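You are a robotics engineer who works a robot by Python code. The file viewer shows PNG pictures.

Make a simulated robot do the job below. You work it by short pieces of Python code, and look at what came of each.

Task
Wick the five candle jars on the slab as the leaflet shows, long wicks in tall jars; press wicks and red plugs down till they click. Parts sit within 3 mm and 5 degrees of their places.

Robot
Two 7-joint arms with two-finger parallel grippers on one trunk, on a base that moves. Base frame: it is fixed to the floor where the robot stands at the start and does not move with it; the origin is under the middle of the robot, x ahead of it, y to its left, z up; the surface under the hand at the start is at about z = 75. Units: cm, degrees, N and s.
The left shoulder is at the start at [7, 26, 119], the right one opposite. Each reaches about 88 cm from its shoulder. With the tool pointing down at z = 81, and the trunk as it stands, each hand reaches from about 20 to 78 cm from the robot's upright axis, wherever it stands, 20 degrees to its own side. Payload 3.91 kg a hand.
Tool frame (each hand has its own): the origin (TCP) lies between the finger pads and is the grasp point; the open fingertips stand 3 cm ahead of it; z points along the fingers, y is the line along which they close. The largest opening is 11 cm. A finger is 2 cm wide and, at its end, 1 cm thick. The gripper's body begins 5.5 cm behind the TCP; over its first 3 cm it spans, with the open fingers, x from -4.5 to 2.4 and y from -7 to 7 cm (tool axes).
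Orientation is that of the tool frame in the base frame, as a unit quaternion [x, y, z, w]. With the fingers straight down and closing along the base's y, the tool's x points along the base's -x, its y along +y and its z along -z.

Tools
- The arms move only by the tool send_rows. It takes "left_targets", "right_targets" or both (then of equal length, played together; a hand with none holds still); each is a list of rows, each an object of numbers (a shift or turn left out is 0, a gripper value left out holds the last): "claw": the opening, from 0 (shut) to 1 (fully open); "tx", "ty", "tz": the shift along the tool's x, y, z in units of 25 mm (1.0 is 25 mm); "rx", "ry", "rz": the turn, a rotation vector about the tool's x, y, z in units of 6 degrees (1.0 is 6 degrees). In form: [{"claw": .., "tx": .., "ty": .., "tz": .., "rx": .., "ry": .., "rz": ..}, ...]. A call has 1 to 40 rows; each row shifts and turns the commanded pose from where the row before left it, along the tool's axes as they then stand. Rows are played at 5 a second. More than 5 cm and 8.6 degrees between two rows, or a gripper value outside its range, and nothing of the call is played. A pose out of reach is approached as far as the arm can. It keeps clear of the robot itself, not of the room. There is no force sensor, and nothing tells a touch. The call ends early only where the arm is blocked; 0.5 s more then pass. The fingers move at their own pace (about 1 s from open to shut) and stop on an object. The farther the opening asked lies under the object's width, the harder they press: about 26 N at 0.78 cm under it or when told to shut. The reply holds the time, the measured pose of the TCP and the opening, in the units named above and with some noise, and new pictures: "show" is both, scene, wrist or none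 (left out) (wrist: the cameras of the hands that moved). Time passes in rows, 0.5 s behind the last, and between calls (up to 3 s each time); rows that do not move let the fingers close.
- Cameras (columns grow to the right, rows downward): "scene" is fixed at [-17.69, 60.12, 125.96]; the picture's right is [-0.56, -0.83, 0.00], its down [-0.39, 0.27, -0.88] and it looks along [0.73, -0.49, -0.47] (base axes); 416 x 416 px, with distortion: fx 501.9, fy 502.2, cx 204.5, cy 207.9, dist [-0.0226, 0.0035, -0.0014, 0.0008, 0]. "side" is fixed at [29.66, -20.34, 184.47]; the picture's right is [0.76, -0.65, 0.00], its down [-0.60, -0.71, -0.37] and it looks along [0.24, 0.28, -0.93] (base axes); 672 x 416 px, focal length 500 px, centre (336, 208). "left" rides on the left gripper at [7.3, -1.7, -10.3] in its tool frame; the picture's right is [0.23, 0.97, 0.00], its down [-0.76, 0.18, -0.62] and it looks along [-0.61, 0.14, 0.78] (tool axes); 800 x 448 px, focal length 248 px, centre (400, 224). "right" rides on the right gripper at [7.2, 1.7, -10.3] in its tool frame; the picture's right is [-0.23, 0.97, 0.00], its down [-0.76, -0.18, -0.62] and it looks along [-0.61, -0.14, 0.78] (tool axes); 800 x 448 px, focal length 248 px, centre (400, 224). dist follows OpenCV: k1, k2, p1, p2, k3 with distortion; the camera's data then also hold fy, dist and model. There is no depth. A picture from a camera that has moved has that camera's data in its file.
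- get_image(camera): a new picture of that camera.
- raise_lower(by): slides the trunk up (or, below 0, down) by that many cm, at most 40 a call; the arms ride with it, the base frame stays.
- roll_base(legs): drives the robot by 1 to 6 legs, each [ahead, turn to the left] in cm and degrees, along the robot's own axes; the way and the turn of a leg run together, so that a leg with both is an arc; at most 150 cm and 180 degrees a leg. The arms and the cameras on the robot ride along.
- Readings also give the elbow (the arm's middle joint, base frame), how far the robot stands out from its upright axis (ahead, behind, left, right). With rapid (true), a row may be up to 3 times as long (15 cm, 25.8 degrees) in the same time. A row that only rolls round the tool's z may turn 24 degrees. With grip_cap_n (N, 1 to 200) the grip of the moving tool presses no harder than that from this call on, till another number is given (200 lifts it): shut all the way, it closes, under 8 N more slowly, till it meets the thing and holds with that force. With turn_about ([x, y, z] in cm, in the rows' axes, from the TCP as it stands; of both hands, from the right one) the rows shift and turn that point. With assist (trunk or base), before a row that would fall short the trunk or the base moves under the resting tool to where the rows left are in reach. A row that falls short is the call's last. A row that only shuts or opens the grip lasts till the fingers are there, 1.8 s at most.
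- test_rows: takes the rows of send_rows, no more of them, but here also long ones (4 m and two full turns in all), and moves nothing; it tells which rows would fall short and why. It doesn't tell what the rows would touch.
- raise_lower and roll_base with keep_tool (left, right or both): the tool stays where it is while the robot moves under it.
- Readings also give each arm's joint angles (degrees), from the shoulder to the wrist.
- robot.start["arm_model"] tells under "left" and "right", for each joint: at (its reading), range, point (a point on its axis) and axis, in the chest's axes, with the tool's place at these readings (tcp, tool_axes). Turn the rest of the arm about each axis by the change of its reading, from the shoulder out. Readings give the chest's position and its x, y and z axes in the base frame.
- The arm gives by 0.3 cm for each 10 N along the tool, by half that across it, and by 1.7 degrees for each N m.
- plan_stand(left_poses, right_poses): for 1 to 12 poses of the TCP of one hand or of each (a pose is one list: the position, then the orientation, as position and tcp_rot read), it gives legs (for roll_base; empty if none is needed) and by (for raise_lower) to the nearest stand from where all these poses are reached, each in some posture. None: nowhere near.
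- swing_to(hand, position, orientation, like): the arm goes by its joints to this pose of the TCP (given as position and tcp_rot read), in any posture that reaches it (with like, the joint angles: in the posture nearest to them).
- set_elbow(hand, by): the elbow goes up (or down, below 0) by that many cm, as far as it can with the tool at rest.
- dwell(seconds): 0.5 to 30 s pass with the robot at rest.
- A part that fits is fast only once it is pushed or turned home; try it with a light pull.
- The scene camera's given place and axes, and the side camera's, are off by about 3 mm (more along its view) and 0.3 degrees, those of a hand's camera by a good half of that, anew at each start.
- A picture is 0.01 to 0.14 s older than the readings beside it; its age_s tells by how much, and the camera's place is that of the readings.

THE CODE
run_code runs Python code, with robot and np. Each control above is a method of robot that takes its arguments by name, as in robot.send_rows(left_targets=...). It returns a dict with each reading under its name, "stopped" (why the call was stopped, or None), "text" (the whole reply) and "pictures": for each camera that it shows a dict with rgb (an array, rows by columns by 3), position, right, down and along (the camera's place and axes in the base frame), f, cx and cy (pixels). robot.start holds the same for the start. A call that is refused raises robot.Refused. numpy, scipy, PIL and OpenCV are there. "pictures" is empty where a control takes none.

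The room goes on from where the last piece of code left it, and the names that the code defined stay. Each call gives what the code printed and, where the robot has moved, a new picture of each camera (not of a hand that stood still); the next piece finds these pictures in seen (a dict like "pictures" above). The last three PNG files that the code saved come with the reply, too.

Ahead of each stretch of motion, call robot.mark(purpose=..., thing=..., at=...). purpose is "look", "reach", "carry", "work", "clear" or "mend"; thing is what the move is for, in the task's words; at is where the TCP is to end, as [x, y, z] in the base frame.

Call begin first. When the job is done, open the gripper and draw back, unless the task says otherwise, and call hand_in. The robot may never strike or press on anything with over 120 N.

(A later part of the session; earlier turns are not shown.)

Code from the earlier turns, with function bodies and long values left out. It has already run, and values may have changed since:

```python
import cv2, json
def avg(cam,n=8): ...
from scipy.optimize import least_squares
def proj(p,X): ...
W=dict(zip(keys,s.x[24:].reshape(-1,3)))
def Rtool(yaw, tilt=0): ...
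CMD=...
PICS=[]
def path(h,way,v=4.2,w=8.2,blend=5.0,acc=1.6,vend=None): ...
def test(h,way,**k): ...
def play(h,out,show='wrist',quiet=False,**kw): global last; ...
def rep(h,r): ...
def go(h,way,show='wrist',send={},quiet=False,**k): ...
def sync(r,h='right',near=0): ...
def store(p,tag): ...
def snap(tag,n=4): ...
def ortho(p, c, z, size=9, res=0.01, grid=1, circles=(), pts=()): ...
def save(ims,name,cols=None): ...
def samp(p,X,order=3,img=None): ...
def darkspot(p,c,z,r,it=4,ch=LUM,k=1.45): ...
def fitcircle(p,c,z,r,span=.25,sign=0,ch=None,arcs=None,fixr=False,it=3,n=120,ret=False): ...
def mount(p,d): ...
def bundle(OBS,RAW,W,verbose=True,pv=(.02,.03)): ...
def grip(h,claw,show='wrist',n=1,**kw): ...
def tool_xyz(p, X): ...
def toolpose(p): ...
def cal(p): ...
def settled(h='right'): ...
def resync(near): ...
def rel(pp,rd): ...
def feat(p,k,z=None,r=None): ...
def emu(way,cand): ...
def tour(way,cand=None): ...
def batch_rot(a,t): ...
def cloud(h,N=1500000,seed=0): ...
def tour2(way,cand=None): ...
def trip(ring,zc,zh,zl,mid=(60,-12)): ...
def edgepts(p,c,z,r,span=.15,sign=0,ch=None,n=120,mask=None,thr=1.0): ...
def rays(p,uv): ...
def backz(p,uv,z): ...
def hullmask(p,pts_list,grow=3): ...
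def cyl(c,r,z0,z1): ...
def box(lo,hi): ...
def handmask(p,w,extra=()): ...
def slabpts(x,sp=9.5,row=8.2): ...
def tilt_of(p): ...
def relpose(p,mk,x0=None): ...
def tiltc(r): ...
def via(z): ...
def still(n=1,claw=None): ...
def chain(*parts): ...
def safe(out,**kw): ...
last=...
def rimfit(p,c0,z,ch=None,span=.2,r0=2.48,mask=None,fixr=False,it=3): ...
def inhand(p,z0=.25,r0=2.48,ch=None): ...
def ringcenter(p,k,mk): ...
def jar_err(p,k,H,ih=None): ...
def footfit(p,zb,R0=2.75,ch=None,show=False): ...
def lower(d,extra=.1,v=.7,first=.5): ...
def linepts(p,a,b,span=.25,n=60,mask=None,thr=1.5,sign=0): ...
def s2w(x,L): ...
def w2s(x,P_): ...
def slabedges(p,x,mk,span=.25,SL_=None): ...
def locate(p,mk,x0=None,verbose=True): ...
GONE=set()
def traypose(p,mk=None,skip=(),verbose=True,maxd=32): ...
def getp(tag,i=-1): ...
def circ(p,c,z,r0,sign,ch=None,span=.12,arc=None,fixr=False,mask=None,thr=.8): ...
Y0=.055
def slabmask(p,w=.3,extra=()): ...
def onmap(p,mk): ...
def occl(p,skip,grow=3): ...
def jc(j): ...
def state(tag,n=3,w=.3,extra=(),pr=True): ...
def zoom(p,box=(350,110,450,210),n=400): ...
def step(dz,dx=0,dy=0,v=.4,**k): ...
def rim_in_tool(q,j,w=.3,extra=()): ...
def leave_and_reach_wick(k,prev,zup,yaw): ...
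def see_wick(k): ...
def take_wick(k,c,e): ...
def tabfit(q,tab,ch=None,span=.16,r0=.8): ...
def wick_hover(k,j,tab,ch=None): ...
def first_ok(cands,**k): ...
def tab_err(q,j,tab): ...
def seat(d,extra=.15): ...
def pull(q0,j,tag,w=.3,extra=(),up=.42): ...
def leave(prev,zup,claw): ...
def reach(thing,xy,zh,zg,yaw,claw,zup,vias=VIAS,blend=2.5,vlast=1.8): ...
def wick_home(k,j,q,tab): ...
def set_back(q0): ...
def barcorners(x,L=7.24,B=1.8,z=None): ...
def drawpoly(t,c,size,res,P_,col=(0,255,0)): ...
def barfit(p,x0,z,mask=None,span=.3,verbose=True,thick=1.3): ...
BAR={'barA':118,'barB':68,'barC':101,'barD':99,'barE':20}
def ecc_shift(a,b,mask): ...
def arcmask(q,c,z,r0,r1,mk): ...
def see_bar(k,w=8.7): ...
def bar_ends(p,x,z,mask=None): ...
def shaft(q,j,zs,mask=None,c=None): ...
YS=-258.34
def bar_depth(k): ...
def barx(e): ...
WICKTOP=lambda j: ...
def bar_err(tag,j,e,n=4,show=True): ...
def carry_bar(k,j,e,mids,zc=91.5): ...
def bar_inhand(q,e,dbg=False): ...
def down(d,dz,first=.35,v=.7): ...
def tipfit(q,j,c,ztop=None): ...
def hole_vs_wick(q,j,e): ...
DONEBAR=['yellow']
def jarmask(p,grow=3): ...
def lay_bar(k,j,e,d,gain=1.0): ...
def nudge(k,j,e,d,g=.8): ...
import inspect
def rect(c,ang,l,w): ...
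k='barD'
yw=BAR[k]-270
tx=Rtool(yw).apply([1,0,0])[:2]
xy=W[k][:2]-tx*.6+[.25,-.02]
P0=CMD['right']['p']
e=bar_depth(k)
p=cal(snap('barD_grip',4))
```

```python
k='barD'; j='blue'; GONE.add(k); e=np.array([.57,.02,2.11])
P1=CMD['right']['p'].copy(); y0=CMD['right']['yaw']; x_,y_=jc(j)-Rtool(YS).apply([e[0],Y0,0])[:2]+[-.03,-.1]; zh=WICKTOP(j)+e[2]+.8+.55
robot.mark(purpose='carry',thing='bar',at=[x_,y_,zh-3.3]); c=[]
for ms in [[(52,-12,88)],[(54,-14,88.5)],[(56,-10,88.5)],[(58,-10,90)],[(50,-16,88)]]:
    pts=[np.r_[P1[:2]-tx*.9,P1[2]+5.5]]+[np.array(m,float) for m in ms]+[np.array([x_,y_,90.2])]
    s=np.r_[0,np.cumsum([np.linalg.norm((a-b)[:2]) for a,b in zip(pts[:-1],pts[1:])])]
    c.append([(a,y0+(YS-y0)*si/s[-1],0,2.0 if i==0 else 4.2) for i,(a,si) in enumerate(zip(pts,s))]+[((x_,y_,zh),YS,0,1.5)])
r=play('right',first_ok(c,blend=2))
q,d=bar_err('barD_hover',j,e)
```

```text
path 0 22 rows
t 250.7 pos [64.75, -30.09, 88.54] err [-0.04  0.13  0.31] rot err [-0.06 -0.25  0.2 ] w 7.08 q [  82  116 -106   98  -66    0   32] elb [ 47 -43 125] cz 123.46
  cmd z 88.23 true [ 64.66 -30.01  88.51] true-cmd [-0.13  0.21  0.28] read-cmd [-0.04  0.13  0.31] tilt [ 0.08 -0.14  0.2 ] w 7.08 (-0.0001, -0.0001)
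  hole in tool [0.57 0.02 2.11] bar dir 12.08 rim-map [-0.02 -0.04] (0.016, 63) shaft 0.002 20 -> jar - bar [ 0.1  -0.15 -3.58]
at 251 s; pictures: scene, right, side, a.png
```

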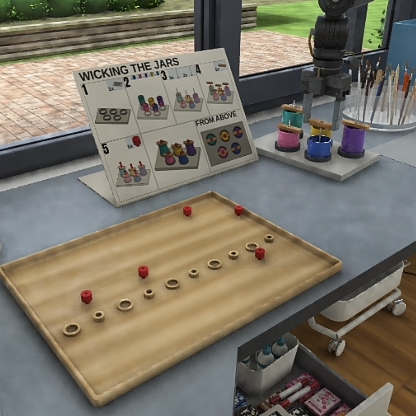

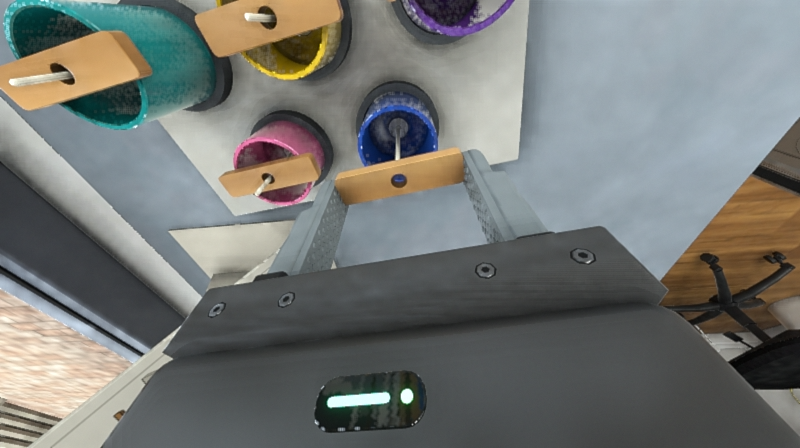

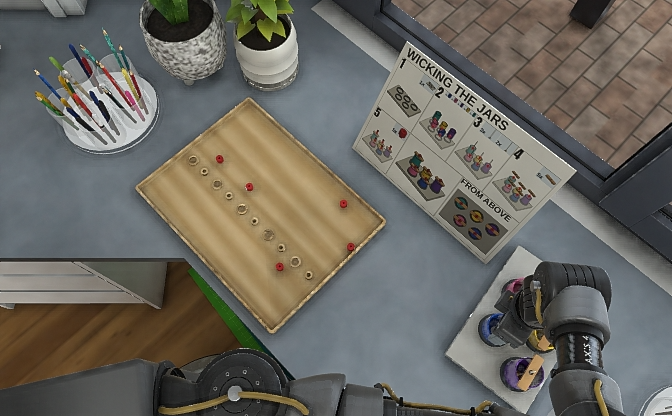

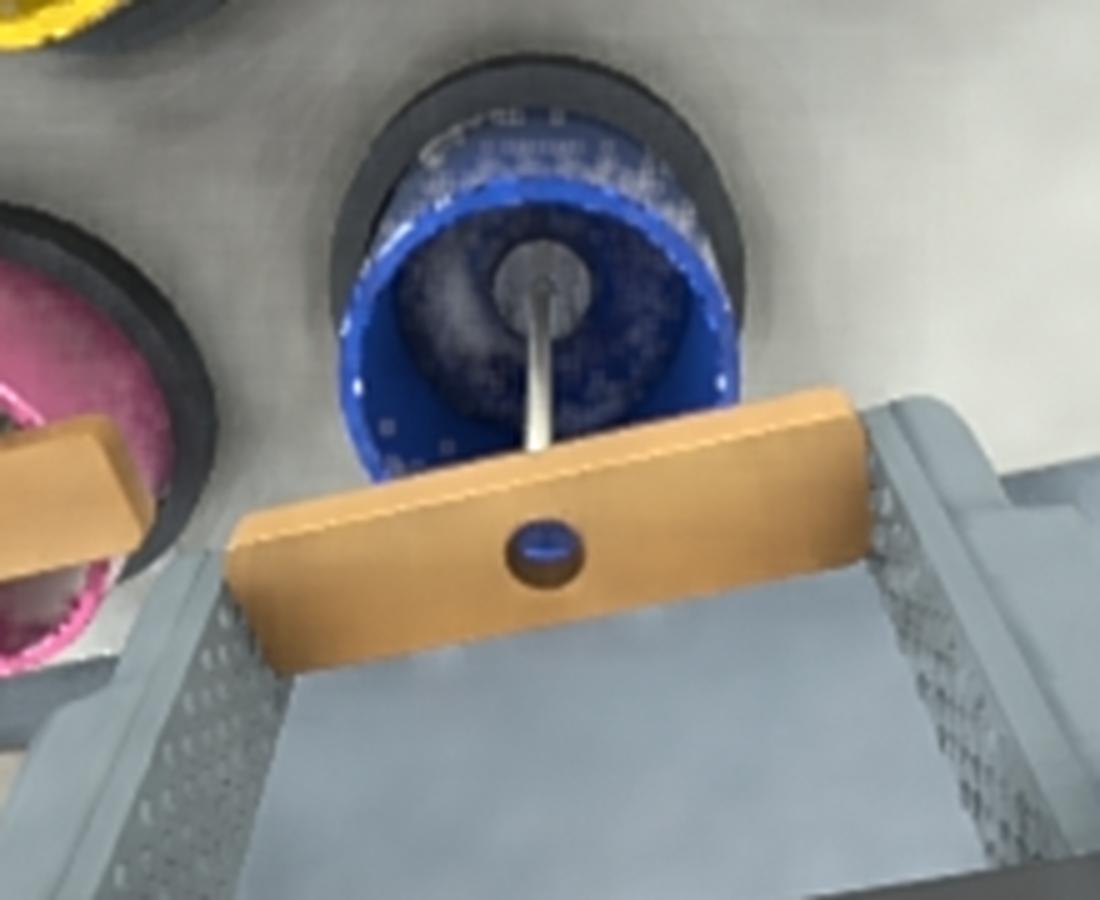

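```python
d[2]+=.15
q,d=lay_bar('barD','blue',e,d,gain=.6)
print(d)
```

```text
cmd z 85.35 true [ 64.82 -30.18  85.42] true-cmd [-0.03  0.13  0.07] read-cmd [0.03 0.02 0.13] tilt [ 0.03 -0.14  0.22] w 7.08 (-0.0001, 0.0002)
  tip - hole [-0.06  0.08] rim - hole [-0.07  0.04] dz -0.49 dir 12.04 jar off ring [-0.05  0.  ]
  cmd z 84.76 true [ 64.69 -30.14  84.9 ] true-cmd [-0.1   0.11  0.14] read-cmd [-0.02 -0.01  0.05] tilt [ 0.1  -0.09  0.23] w 7.08 (0.0, 0.0001)
  tip - hole [0.1  0.03] rim - hole [ 0.1  -0.01] dz 0.03 dir 11.95 jar off ring [-0.06 -0.01]
[0.1  0.01 0.03]
at 253 s; pictures: scene, right, side, a.png
```

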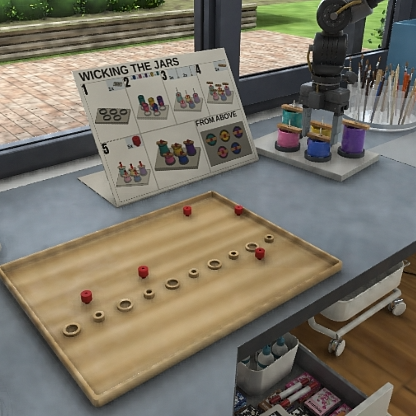

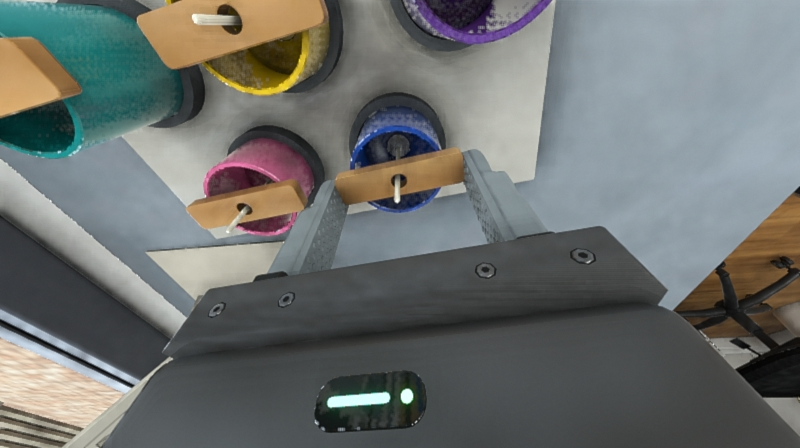

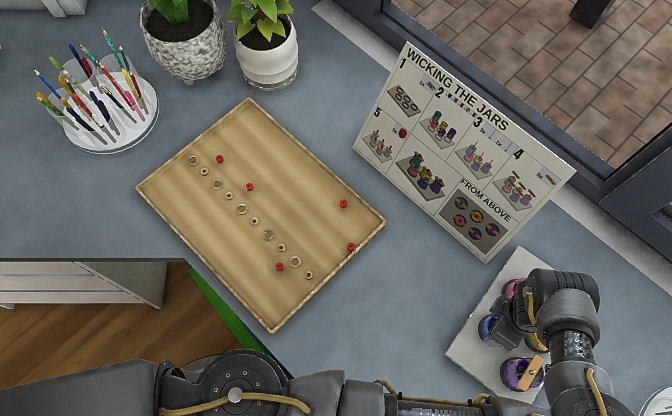

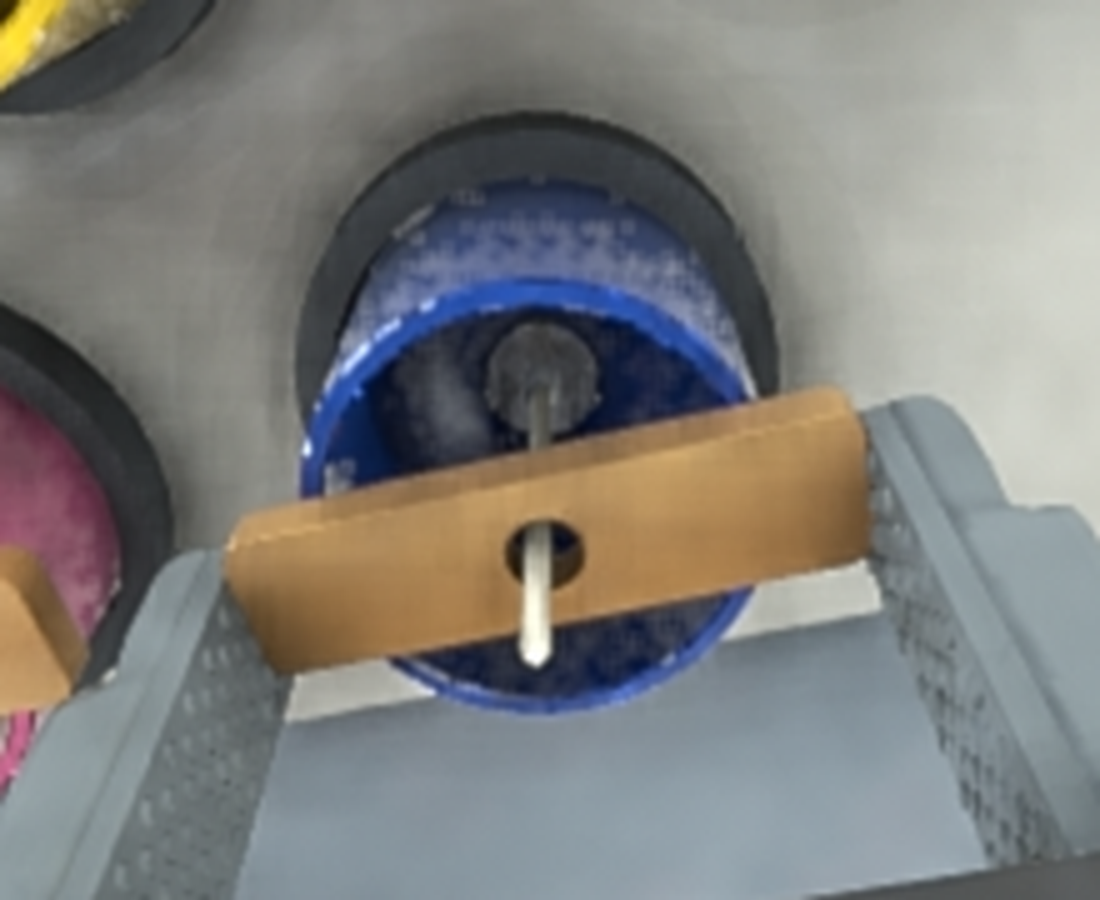

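```python
q,d=nudge('barD','blue',e,d); print(d); save([zoom(q,(290,70,510,250),1100)],'a.png')
```

```text
cmd z 84.84 true [ 64.81 -30.11  84.97] true-cmd [-0.06  0.13  0.13] read-cmd [ 0.03 -0.02  0.2 ] tilt [ 0.14 -0.18  0.26] w 7.08 (-0.0001, 0.0002)
  tip - hole [-0.08 -0.05] rim - hole [-0.08 -0.06] dz -0.04 dir 12.09 jar off ring [-0.08 -0.03]
[-0.08 -0.06 -0.04]
at 254 s; pictures: scene, side, a.png
```

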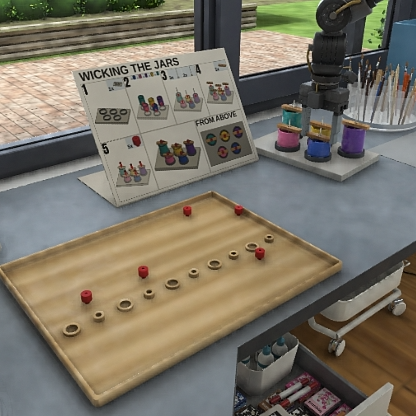

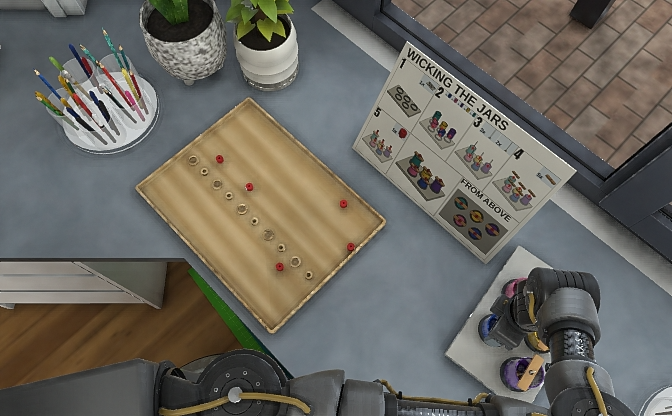

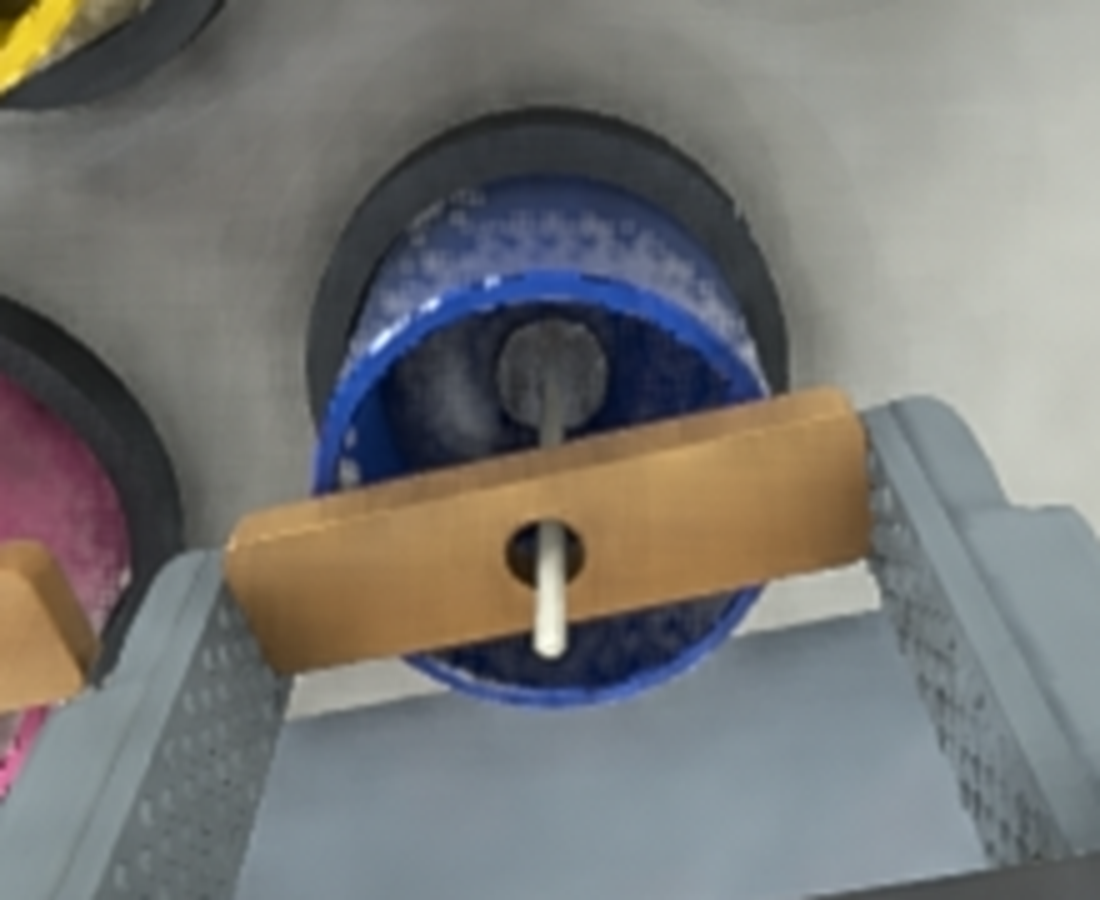

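```python
step(-.05,-.035,-.035,v=.2); q=state('barD_adj',4,7.1,barx(e)); d=hole_vs_wick(q,'blue',e); save([zoom(q,(290,70,510,250),1100)],'a.png')
```

```text
cmd z 84.79 true [ 64.77 -30.19  84.94] true-cmd [-0.06  0.1   0.15] read-cmd [0.01 0.01 0.12] tilt [ 0.11 -0.25  0.23] w 7.08 (-0.0001, 0.0001)
  tip - hole [-0.02  0.02] rim - hole [0.   0.01] dz -0.01 dir 12.08 jar off ring [-0.07 -0.05]
at 254 s; pictures: scene, side, a.png
```

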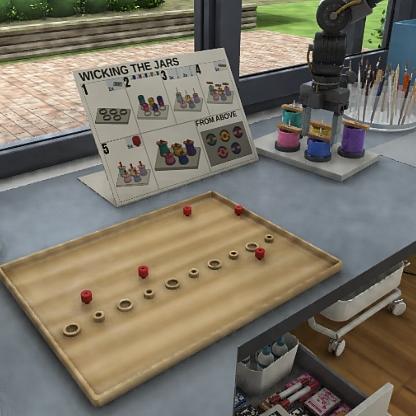

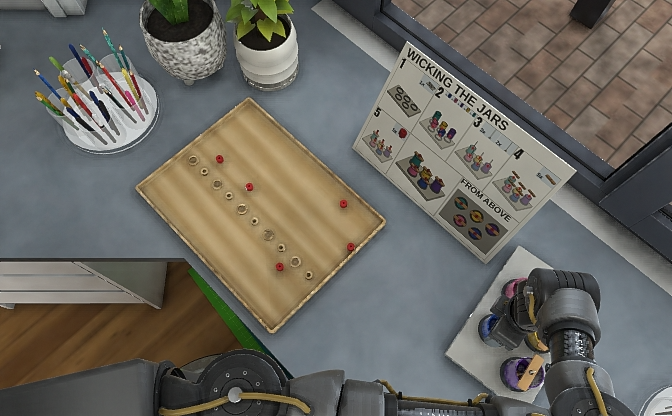

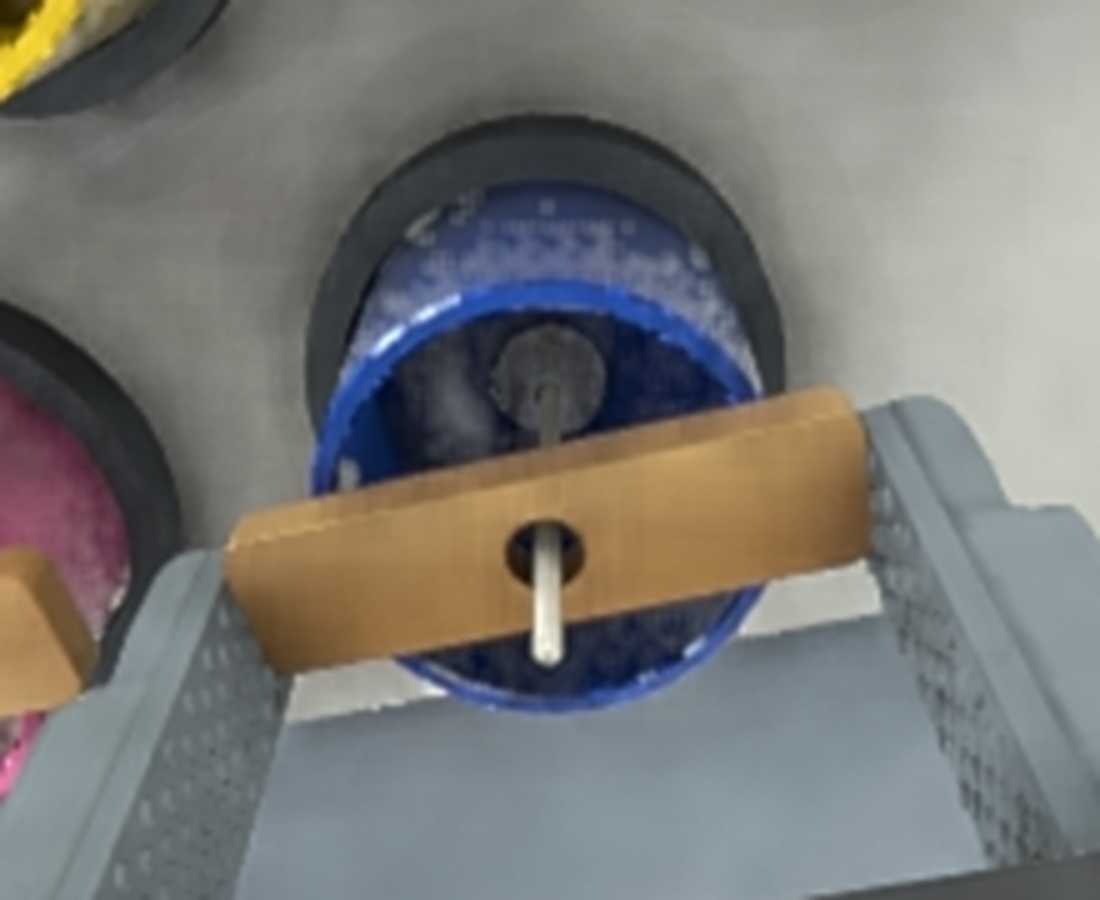

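```python
good=[]
for x in PICS:
    p=cal(x)
    for k in ['plug1','plug2','plug3','plug4','plug5']:
        uv=proj(p,W[k])[0]; v=W[k]-p['position']; dd=np.linalg.norm(v)
        if 25<uv[0]<775 and 20<uv[1]<300 and v@p['along']>3 and not handmask(p,8.)[int(uv[1]),int(uv[0])]:
            good.append((round(float(v@p['along']),1),x['tag'],k,uv.round(),round(float(np.degrees(np.arcsin(-v[2]/dd))))))
good.sort(key=lambda g:g[0])
for g in good[:16]: print(g)
ims=[]
for g in good[:8]:
    p=getp(g[1]); u,v=g[3].astype(int); ims.append(zoom(p,(u-45,v-45,u+45,v+45),450))
save([np.vstack([np.hstack(ims[:4]),np.hstack(ims[4:8])])],'a.png')
print({k:W[k] for k in W if 'plug' in k})
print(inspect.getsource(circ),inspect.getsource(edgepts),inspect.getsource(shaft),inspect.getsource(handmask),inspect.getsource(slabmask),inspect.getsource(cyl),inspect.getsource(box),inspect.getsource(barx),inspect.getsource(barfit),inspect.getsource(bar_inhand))
```

```text
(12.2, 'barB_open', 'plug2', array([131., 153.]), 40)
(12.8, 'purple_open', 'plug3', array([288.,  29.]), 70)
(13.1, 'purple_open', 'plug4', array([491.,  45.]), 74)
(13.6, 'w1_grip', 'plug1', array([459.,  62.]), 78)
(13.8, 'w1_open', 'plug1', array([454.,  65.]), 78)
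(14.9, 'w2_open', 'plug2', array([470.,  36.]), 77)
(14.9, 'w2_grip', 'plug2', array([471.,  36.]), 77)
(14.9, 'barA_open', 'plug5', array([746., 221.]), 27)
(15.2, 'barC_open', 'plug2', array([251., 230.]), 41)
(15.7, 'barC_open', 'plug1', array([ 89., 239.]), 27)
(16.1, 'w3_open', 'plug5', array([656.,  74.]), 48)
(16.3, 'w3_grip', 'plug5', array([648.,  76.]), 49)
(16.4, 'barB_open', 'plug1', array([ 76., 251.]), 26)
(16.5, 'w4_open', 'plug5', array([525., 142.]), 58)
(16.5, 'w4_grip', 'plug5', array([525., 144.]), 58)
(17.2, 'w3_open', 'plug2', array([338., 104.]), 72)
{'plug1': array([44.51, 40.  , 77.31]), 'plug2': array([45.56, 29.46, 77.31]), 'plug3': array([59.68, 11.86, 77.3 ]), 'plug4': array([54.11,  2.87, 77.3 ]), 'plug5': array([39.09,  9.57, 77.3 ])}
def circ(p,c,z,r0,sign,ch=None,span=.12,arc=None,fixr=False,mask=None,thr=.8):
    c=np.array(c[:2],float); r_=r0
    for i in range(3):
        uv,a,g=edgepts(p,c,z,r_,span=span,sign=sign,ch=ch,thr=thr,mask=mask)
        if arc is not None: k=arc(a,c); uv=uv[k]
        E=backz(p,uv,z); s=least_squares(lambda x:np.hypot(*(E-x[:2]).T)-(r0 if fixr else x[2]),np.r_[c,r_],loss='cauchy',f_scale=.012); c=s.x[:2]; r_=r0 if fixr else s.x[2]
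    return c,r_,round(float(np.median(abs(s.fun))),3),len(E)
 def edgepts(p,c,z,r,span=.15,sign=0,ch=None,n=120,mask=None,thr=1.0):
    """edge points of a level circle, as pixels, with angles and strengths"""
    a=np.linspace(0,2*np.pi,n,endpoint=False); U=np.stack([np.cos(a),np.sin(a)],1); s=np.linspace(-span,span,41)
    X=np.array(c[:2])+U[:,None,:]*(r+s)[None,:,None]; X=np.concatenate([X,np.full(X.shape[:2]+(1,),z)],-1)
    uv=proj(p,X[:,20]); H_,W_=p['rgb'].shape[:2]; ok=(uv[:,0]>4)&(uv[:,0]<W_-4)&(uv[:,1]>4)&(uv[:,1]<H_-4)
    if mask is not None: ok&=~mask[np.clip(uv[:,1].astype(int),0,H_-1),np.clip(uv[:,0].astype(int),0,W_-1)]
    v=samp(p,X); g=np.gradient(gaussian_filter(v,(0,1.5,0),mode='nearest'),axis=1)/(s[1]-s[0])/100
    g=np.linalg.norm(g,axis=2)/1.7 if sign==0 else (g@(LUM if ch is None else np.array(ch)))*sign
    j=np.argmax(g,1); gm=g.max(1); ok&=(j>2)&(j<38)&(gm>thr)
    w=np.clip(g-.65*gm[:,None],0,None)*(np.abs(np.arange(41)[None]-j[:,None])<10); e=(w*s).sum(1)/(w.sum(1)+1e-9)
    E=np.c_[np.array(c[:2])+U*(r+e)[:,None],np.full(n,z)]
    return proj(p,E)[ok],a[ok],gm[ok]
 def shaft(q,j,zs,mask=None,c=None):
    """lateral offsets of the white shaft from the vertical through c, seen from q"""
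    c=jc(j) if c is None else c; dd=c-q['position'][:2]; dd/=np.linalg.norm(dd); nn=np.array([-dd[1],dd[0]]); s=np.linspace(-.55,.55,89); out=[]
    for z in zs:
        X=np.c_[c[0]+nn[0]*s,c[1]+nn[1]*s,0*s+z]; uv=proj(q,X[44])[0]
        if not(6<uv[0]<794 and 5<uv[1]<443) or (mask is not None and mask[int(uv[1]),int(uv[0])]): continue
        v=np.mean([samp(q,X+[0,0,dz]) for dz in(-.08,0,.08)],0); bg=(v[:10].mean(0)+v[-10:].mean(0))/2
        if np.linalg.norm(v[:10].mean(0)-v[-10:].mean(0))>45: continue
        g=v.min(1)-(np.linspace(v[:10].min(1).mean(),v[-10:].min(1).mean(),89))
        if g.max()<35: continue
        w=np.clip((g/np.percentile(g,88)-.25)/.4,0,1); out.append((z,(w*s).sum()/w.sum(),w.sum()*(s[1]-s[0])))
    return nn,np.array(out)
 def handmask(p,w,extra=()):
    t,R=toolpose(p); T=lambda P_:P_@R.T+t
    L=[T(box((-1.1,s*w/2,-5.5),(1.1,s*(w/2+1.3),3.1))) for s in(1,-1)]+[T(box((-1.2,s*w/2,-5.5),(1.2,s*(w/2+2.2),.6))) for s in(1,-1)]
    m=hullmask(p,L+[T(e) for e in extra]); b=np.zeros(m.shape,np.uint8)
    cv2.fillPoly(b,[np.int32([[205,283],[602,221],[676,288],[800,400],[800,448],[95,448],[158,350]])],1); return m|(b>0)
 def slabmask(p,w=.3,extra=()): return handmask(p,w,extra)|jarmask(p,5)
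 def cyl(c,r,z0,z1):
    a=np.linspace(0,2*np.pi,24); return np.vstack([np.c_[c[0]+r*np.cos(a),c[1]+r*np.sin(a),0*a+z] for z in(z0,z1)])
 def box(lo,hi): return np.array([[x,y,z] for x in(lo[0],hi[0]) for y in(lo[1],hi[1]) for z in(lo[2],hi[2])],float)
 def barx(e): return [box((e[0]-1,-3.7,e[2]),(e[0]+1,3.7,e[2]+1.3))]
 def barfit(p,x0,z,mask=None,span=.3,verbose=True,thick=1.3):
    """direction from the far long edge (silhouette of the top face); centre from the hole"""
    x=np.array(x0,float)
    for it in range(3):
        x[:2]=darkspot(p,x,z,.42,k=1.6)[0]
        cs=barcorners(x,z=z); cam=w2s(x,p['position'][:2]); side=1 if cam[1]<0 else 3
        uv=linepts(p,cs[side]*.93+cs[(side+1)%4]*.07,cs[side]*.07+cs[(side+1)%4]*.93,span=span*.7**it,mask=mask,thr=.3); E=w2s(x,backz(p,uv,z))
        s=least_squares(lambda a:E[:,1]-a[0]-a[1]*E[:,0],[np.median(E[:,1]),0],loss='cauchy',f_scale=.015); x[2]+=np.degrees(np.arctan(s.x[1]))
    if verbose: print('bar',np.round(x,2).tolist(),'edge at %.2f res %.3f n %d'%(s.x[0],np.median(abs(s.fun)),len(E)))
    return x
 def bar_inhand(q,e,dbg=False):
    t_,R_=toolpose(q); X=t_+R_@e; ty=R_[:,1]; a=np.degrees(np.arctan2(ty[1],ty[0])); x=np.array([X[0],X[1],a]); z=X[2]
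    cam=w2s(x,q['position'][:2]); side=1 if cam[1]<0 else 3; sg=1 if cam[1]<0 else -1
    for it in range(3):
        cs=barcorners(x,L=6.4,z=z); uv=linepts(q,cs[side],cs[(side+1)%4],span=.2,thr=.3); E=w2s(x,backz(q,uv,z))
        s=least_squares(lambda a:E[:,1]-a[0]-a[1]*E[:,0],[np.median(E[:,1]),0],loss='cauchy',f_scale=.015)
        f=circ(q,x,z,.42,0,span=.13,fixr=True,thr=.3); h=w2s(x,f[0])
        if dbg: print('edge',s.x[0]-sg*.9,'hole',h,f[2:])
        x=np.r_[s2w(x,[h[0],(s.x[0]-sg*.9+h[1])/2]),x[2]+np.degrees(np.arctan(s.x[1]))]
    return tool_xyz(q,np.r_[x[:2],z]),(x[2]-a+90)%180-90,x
at 254 s; pictures: a.png
```

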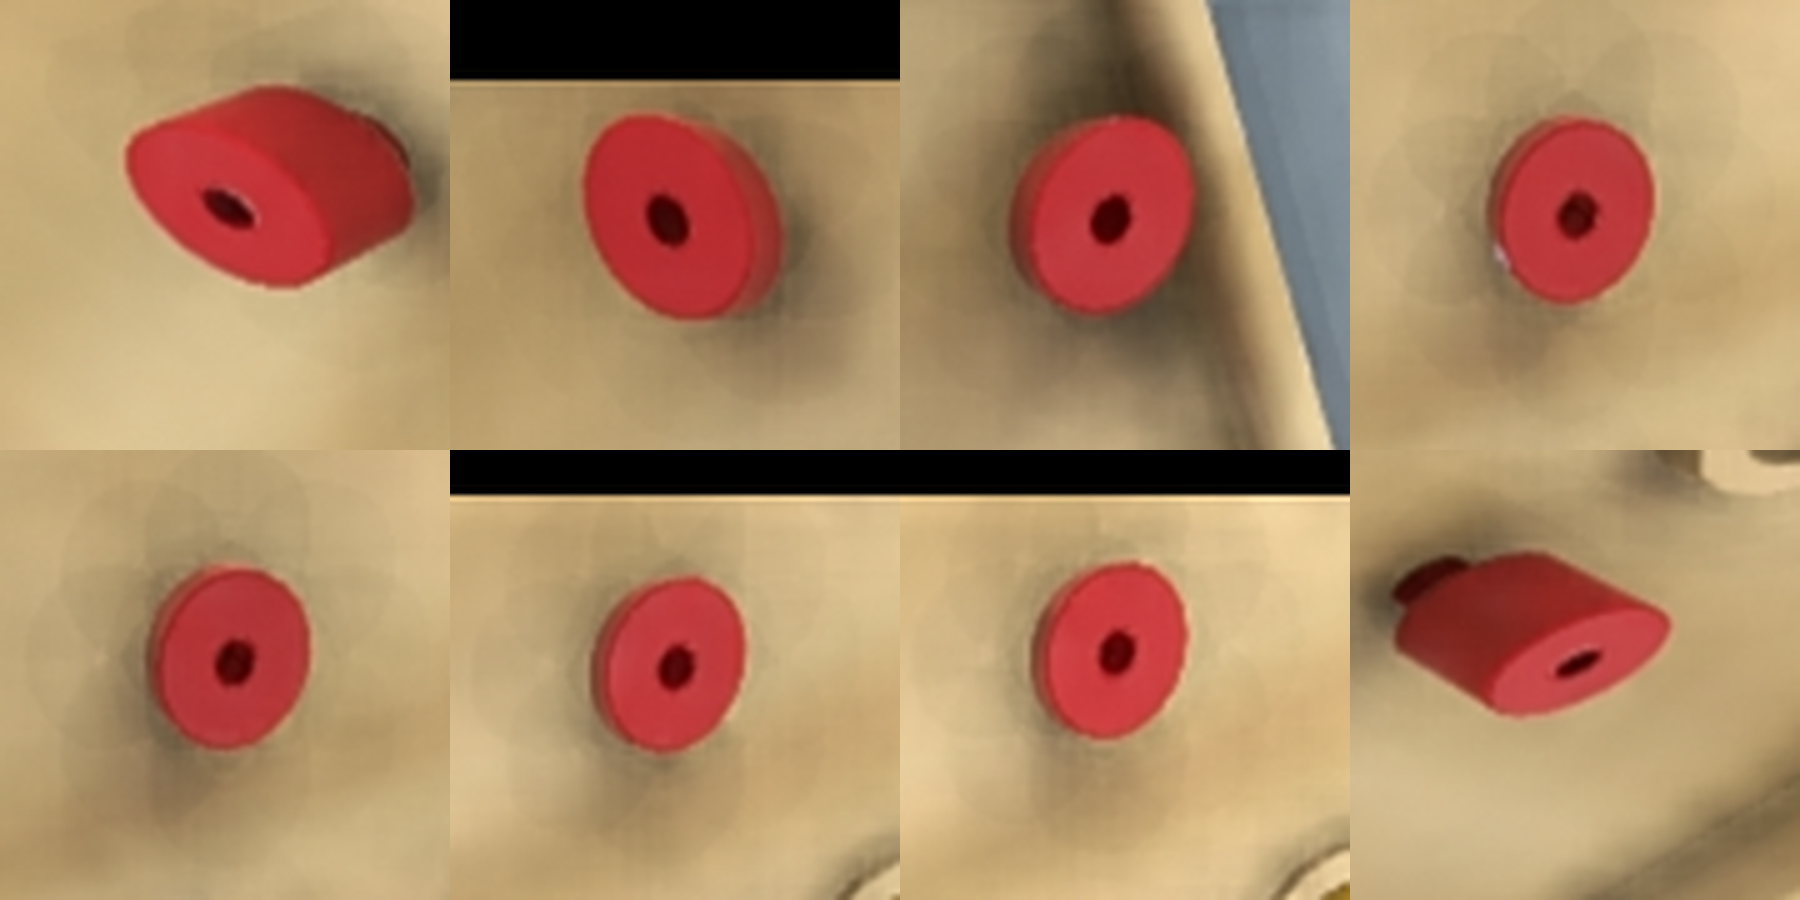

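```python
from scipy.spatial import ConvexHull
from scipy.ndimage import map_coordinates
def redness(p):
    a=p['rgb'].astype(np.float32); return cv2.GaussianBlur(a[...,1],(0,0),.3)
def outline(p,X):
    uv=proj(p,X); h=ConvexHull(uv); return uv[h.vertices]
def cyl2(c,r,z0,z1,n=96):
    a=np.linspace(0,2*np.pi,n,endpoint=False); return np.vstack([np.c_[c[0]+r*np.cos(a),c[1]+r*np.sin(a),0*a+z] for z in(z0,z1)])
def sdist(poly,pts):
    A_=poly; B_=np.roll(poly,-1,0); t=B_-A_; t/=np.linalg.norm(t,axis=1)[:,None]+1e-12; n=np.c_[t[:,1],-t[:,0]]
    return ((pts[:,None]-A_[None])*n[None]).sum(2).max(1)
def silpts(p,poly,span=2.5,mask=None,N=140,thr=35):
    P_=np.vstack([poly,poly[:1]]); s=np.r_[0,np.cumsum(np.linalg.norm(np.diff(P_,axis=0),axis=1))]; u=np.linspace(0,s[-1],N,endpoint=False)
    f=lambda u:np.c_[np.interp(u%s[-1],s,P_[:,0]),np.interp(u%s[-1],s,P_[:,1])]
    c=f(u); t=f(u+.7)-f(u-.7); t/=np.linalg.norm(t,axis=1)[:,None]; n=np.c_[t[:,1],-t[:,0]]
    k=np.linspace(-span,span,31); X=c[:,None]+n[:,None]*k[None,:,None]
    G=p['rgb'][...,1].astype(float); Rr=p['rgb'][...,0].astype(float)
    v=map_coordinates(G,[X[...,1],X[...,0]],order=3,mode='nearest'); vr=map_coordinates(Rr,[X[...,1],X[...,0]],order=1,mode='nearest')
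    lo,hi=v[:,:4].mean(1),v[:,-4:].mean(1); ok=(hi-lo>thr)&(vr[:,:4].mean(1)>1.9*lo)
    if mask is not None: ok&=~mask[np.clip(X[:,-1,1].astype(int),0,447),np.clip(X[:,-1,0].astype(int),0,799)]
    e=-span+np.clip((hi[:,None]-v)/(hi-lo+1e-6)[:,None],-.15,1.15).sum(1)*(k[1]-k[0])-(k[1]-k[0])/2
    return (c+n*e[:,None])[ok]
def plugshape(tag,k):
    p=getp(tag); p=traypose(p,handmask(p,8.),verbose=False,maxd=45); z=W[k][2]
    c=darkspot(p,W[k],z,.2,ch=np.array([1.,0,0]),k=2.2)[0]; x=np.r_[c,.85,1.25]
    for it in range(4):
        pts=silpts(p,outline(p,cyl2(x[:2],x[2],z-x[3],z)))
        s=least_squares(lambda a:sdist(outline(p,cyl2(a[:2],a[2],z-a[3],z)),pts),x,loss='cauchy',f_scale=.15,diff_step=None,x_scale=.1); x=s.x
    print(tag,k,'bore',c,'head',x.round(3),'res %.2f n %d'%(np.median(abs(s.fun)),len(pts))); return p,x
ims=[]
for tag,k in [('barB_open','plug2'),('barA_open','plug5'),('barC_open','plug2'),('barC_open','plug1'),('barB_open','plug1'),('w3_open','plug5'),('w4_open','plug5'),('purple_open','plug4')]:
    p,x=plugshape(tag,k); u,v=proj(p,W[k]-[0,0,.8])[0].astype(int); im=zoom(p,(u-45,v-45,u+45,v+45),450).copy()
    for X in [cyl2(x[:2],x[2],77.3-x[3],77.3),cyl2(x[:2],.38,75.5,77.3-x[3])]:
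        o=(outline(p,X)+.5-[u-45,v-45])*5-.5; cv2.polylines(im,[np.int32(o*16)],True,(0,255,0),1,cv2.LINE_AA,4)
    ims.append(im)
save([np.vstack([np.hstack(ims[:4]),np.hstack(ims[4:8])])],'a.png')
```

```text
barB_open plug2 bore [45.56 29.44] head [45.58 29.43  0.82  1.17] res 0.09 n 132
barA_open plug5 bore [39.08  9.56] head [39.1   9.65  0.82  1.19] res 0.05 n 124
barC_open plug2 bore [45.58 29.45] head [45.64 29.47  0.82  1.18] res 0.09 n 140
barC_open plug1 bore [44.51 39.99] head [44.57 39.98  0.82  1.18] res 0.07 n 125
barB_open plug1 bore [44.5  40.02] head [44.52 39.96  0.82  1.17] res 0.05 n 124
w3_open plug5 bore [39.08  9.56] head [39.13  9.6   0.82  1.21] res 0.12 n 140
w4_open plug5 bore [39.09  9.56] head [39.14  9.6   0.83  1.14] res 0.08 n 140
purple_open plug4 bore [54.11  2.88] head [54.17  2.87  0.9   0.96] res 0.11 n 57
at 254 s; pictures: a.png
```

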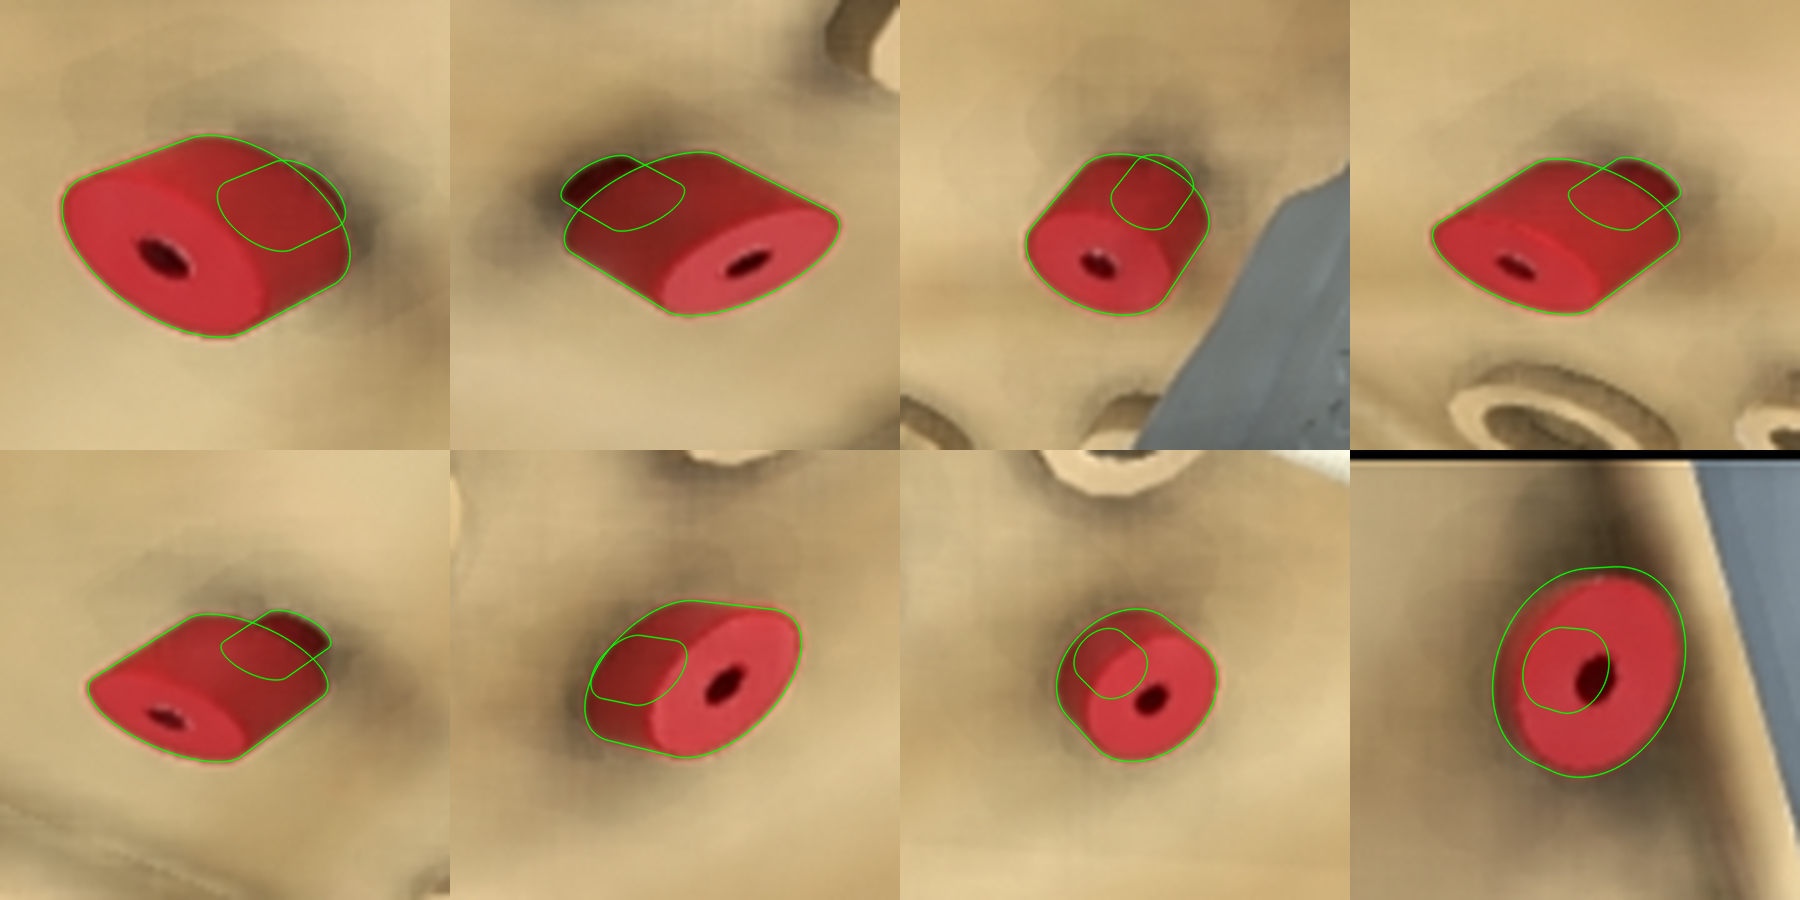

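```python
p=getp('purple_open'); p=traypose(p,handmask(p,8.),verbose=False,maxd=45); print(p['position'])
a=ortho(p,W['plug3'],76.66,size=10,res=.014,circles=[(*W['plug3'][:2],.85)]); b=ortho(p,W['plug4'],76.66,size=10,res=.014,circles=[(*W['plug4'][:2],.85)])
s_=avg('scene',6); d_=avg('side',6)
save([a,b],'a.png'); save([zoom(s_,(165,180,265,240),900),zoom(d_,(320,180,400,270),480)],'b.png')
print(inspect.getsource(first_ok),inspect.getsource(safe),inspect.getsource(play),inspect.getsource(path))
```

```text
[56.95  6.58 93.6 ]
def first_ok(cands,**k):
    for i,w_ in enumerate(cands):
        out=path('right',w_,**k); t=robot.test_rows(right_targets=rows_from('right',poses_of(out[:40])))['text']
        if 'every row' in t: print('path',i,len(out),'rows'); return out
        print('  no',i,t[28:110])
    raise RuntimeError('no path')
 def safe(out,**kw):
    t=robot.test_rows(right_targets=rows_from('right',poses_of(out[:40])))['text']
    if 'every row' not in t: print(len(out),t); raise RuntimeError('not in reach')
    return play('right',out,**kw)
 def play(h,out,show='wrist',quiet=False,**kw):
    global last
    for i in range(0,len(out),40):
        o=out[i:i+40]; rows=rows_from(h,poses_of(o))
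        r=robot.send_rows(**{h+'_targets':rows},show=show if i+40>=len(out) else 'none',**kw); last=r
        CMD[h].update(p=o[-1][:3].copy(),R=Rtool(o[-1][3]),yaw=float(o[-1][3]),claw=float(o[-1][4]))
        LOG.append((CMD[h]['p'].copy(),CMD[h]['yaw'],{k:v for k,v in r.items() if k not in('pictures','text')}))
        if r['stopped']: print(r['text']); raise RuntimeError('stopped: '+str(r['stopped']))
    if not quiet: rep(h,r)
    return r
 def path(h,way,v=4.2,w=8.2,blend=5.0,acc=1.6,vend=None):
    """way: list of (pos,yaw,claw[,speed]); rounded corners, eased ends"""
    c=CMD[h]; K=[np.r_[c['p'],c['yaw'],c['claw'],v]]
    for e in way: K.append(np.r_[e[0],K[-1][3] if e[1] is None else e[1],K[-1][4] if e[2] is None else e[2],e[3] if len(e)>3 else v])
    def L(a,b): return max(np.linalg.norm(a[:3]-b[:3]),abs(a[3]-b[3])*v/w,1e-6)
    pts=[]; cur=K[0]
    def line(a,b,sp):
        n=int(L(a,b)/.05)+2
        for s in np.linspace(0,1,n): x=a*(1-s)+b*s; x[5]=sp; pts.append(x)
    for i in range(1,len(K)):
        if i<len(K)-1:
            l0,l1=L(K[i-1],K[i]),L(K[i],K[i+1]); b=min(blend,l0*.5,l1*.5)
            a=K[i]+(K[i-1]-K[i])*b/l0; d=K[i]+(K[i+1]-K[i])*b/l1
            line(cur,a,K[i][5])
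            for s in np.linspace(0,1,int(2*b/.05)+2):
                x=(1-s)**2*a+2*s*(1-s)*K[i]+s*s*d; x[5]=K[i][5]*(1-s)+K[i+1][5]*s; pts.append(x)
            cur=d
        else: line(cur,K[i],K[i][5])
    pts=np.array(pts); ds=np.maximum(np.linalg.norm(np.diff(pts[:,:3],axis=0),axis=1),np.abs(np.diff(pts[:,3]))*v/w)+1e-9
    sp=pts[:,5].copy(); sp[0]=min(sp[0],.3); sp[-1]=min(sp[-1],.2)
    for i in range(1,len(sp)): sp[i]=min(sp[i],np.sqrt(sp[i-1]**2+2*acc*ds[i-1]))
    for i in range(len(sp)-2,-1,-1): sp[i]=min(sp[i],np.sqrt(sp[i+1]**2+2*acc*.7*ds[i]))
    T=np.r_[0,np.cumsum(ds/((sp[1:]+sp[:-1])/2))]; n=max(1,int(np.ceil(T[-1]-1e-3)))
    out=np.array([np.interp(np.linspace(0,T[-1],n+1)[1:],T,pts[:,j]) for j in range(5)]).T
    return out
at 254 s; pictures: a.png, b.png
```

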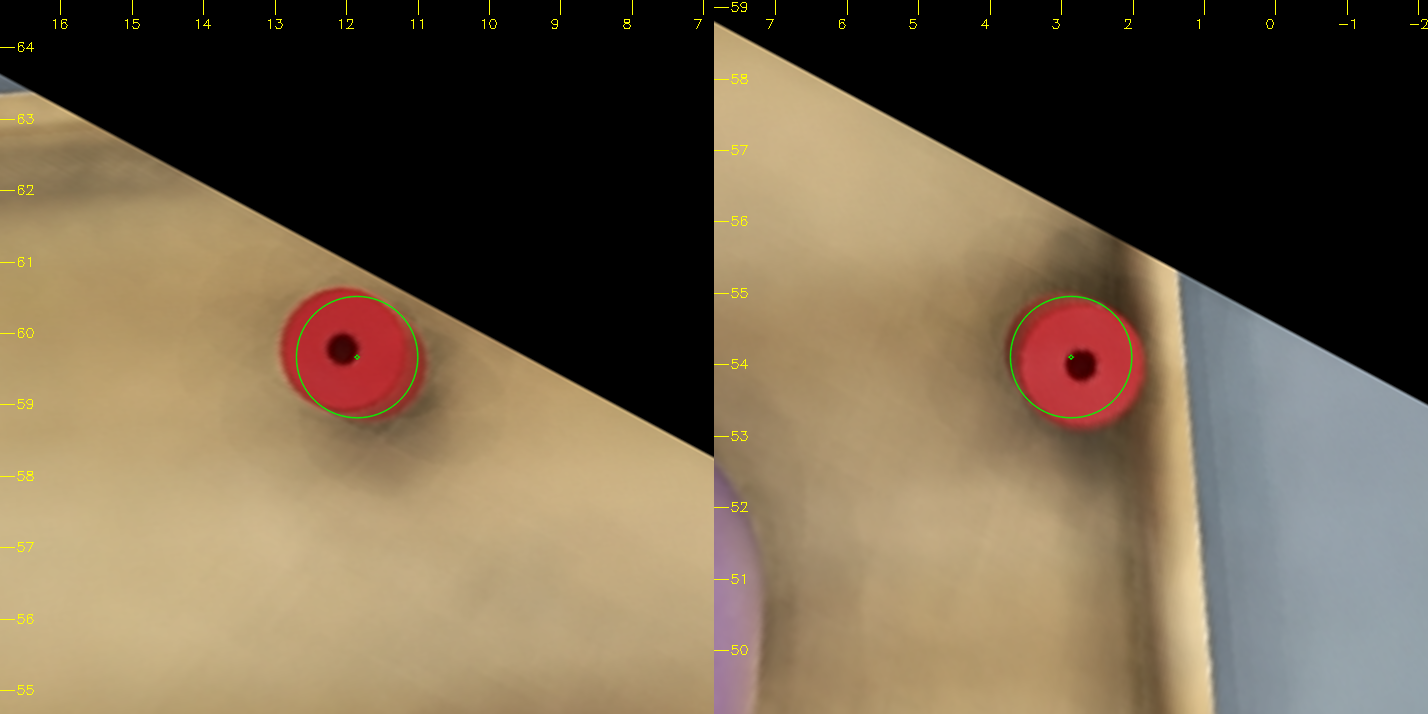

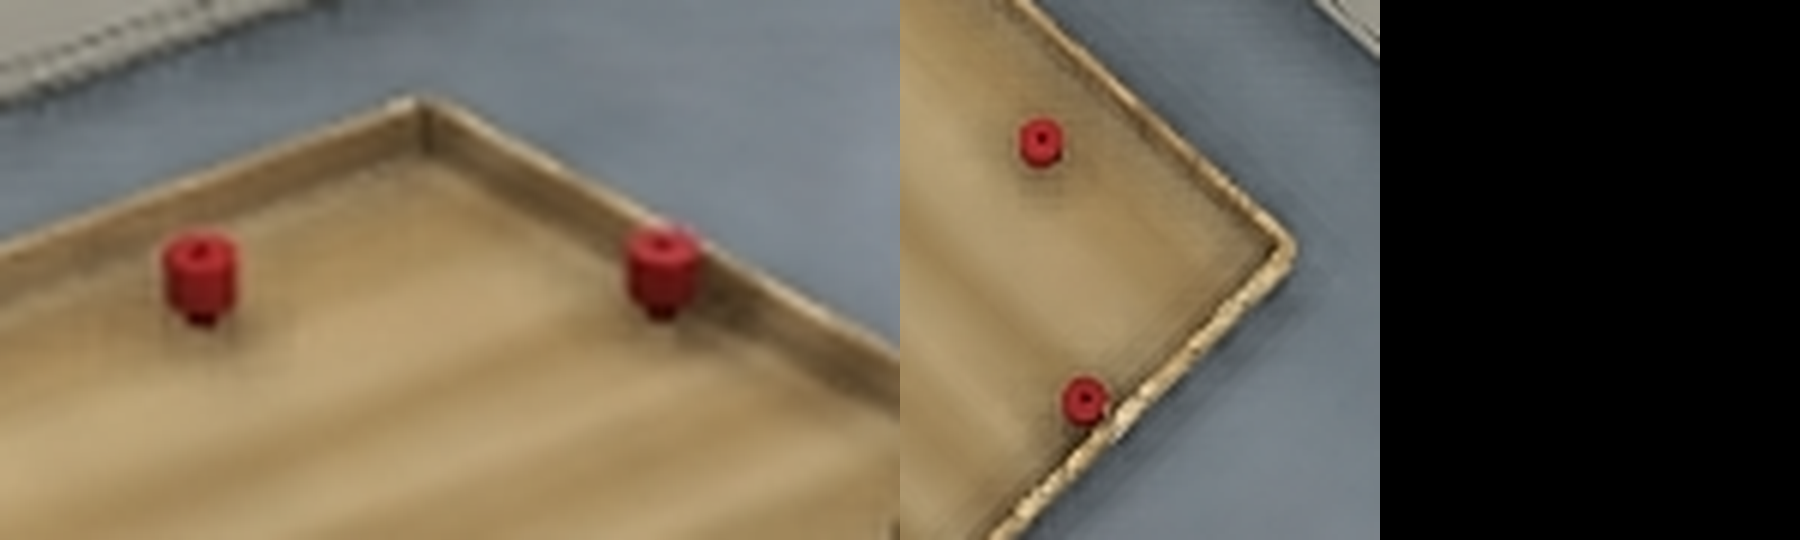

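```python
RED=np.array([1.,0,0])
def see_plug(k,w=3.3,tag=None):
    p=cal(snap(tag or k+'_open',4)); z=W[k][2]
    pb=traypose(p,handmask(p,w),maxd=45); c,r_,con=darkspot(pb,W[k],z,.2,ch=RED,k=2.2); e=tool_xyz(pb,np.r_[c,z])
    print('bore in tool',e,'r %.2f con %d'%(r_,con),'true-cmd',toolpose(pb)[0]-CMD['right']['p'],tilt_of(pb))
    save([zoom(p,(340,130,460,230),1000)],'a.png'); return e
DONEBAR.append('blue'); leave('bar',90,.72)
k='plug3'
r=reach('red plug',W[k][:2]+[.05,-.05],84,79.3,-215,.3,90,vias=[(60,-10,88.5),(58,-10,89),(62,-6,88),(54,-14,89)],vlast=1.4)
e=see_plug(k)
```

```text
path 0 17 rows
t 258.4 pos [59.74, 11.9, 79.34] err [0.01 0.09 0.04] rot err [-0.03 -0.11 -0.17] w 3.35 q [  73   58 -102   88  -64   -8   36] elb [ 60  -9 116] cz 123.61
traypose [0.012, 0.077, 0.02, 0.009, -0.003, -0.055] [('plug3', [-0.0, -0.0]), ('plug4', [0.0, -0.0]), ('ring5', [-0.1, 0.1])]
bore in tool [0.12 0.12 2.06] r 0.21 con 84 true-cmd [-0.08  0.21  0.05] [ 0.    0.1  -0.05]
at 258 s; pictures: scene, right, side, a.png
```

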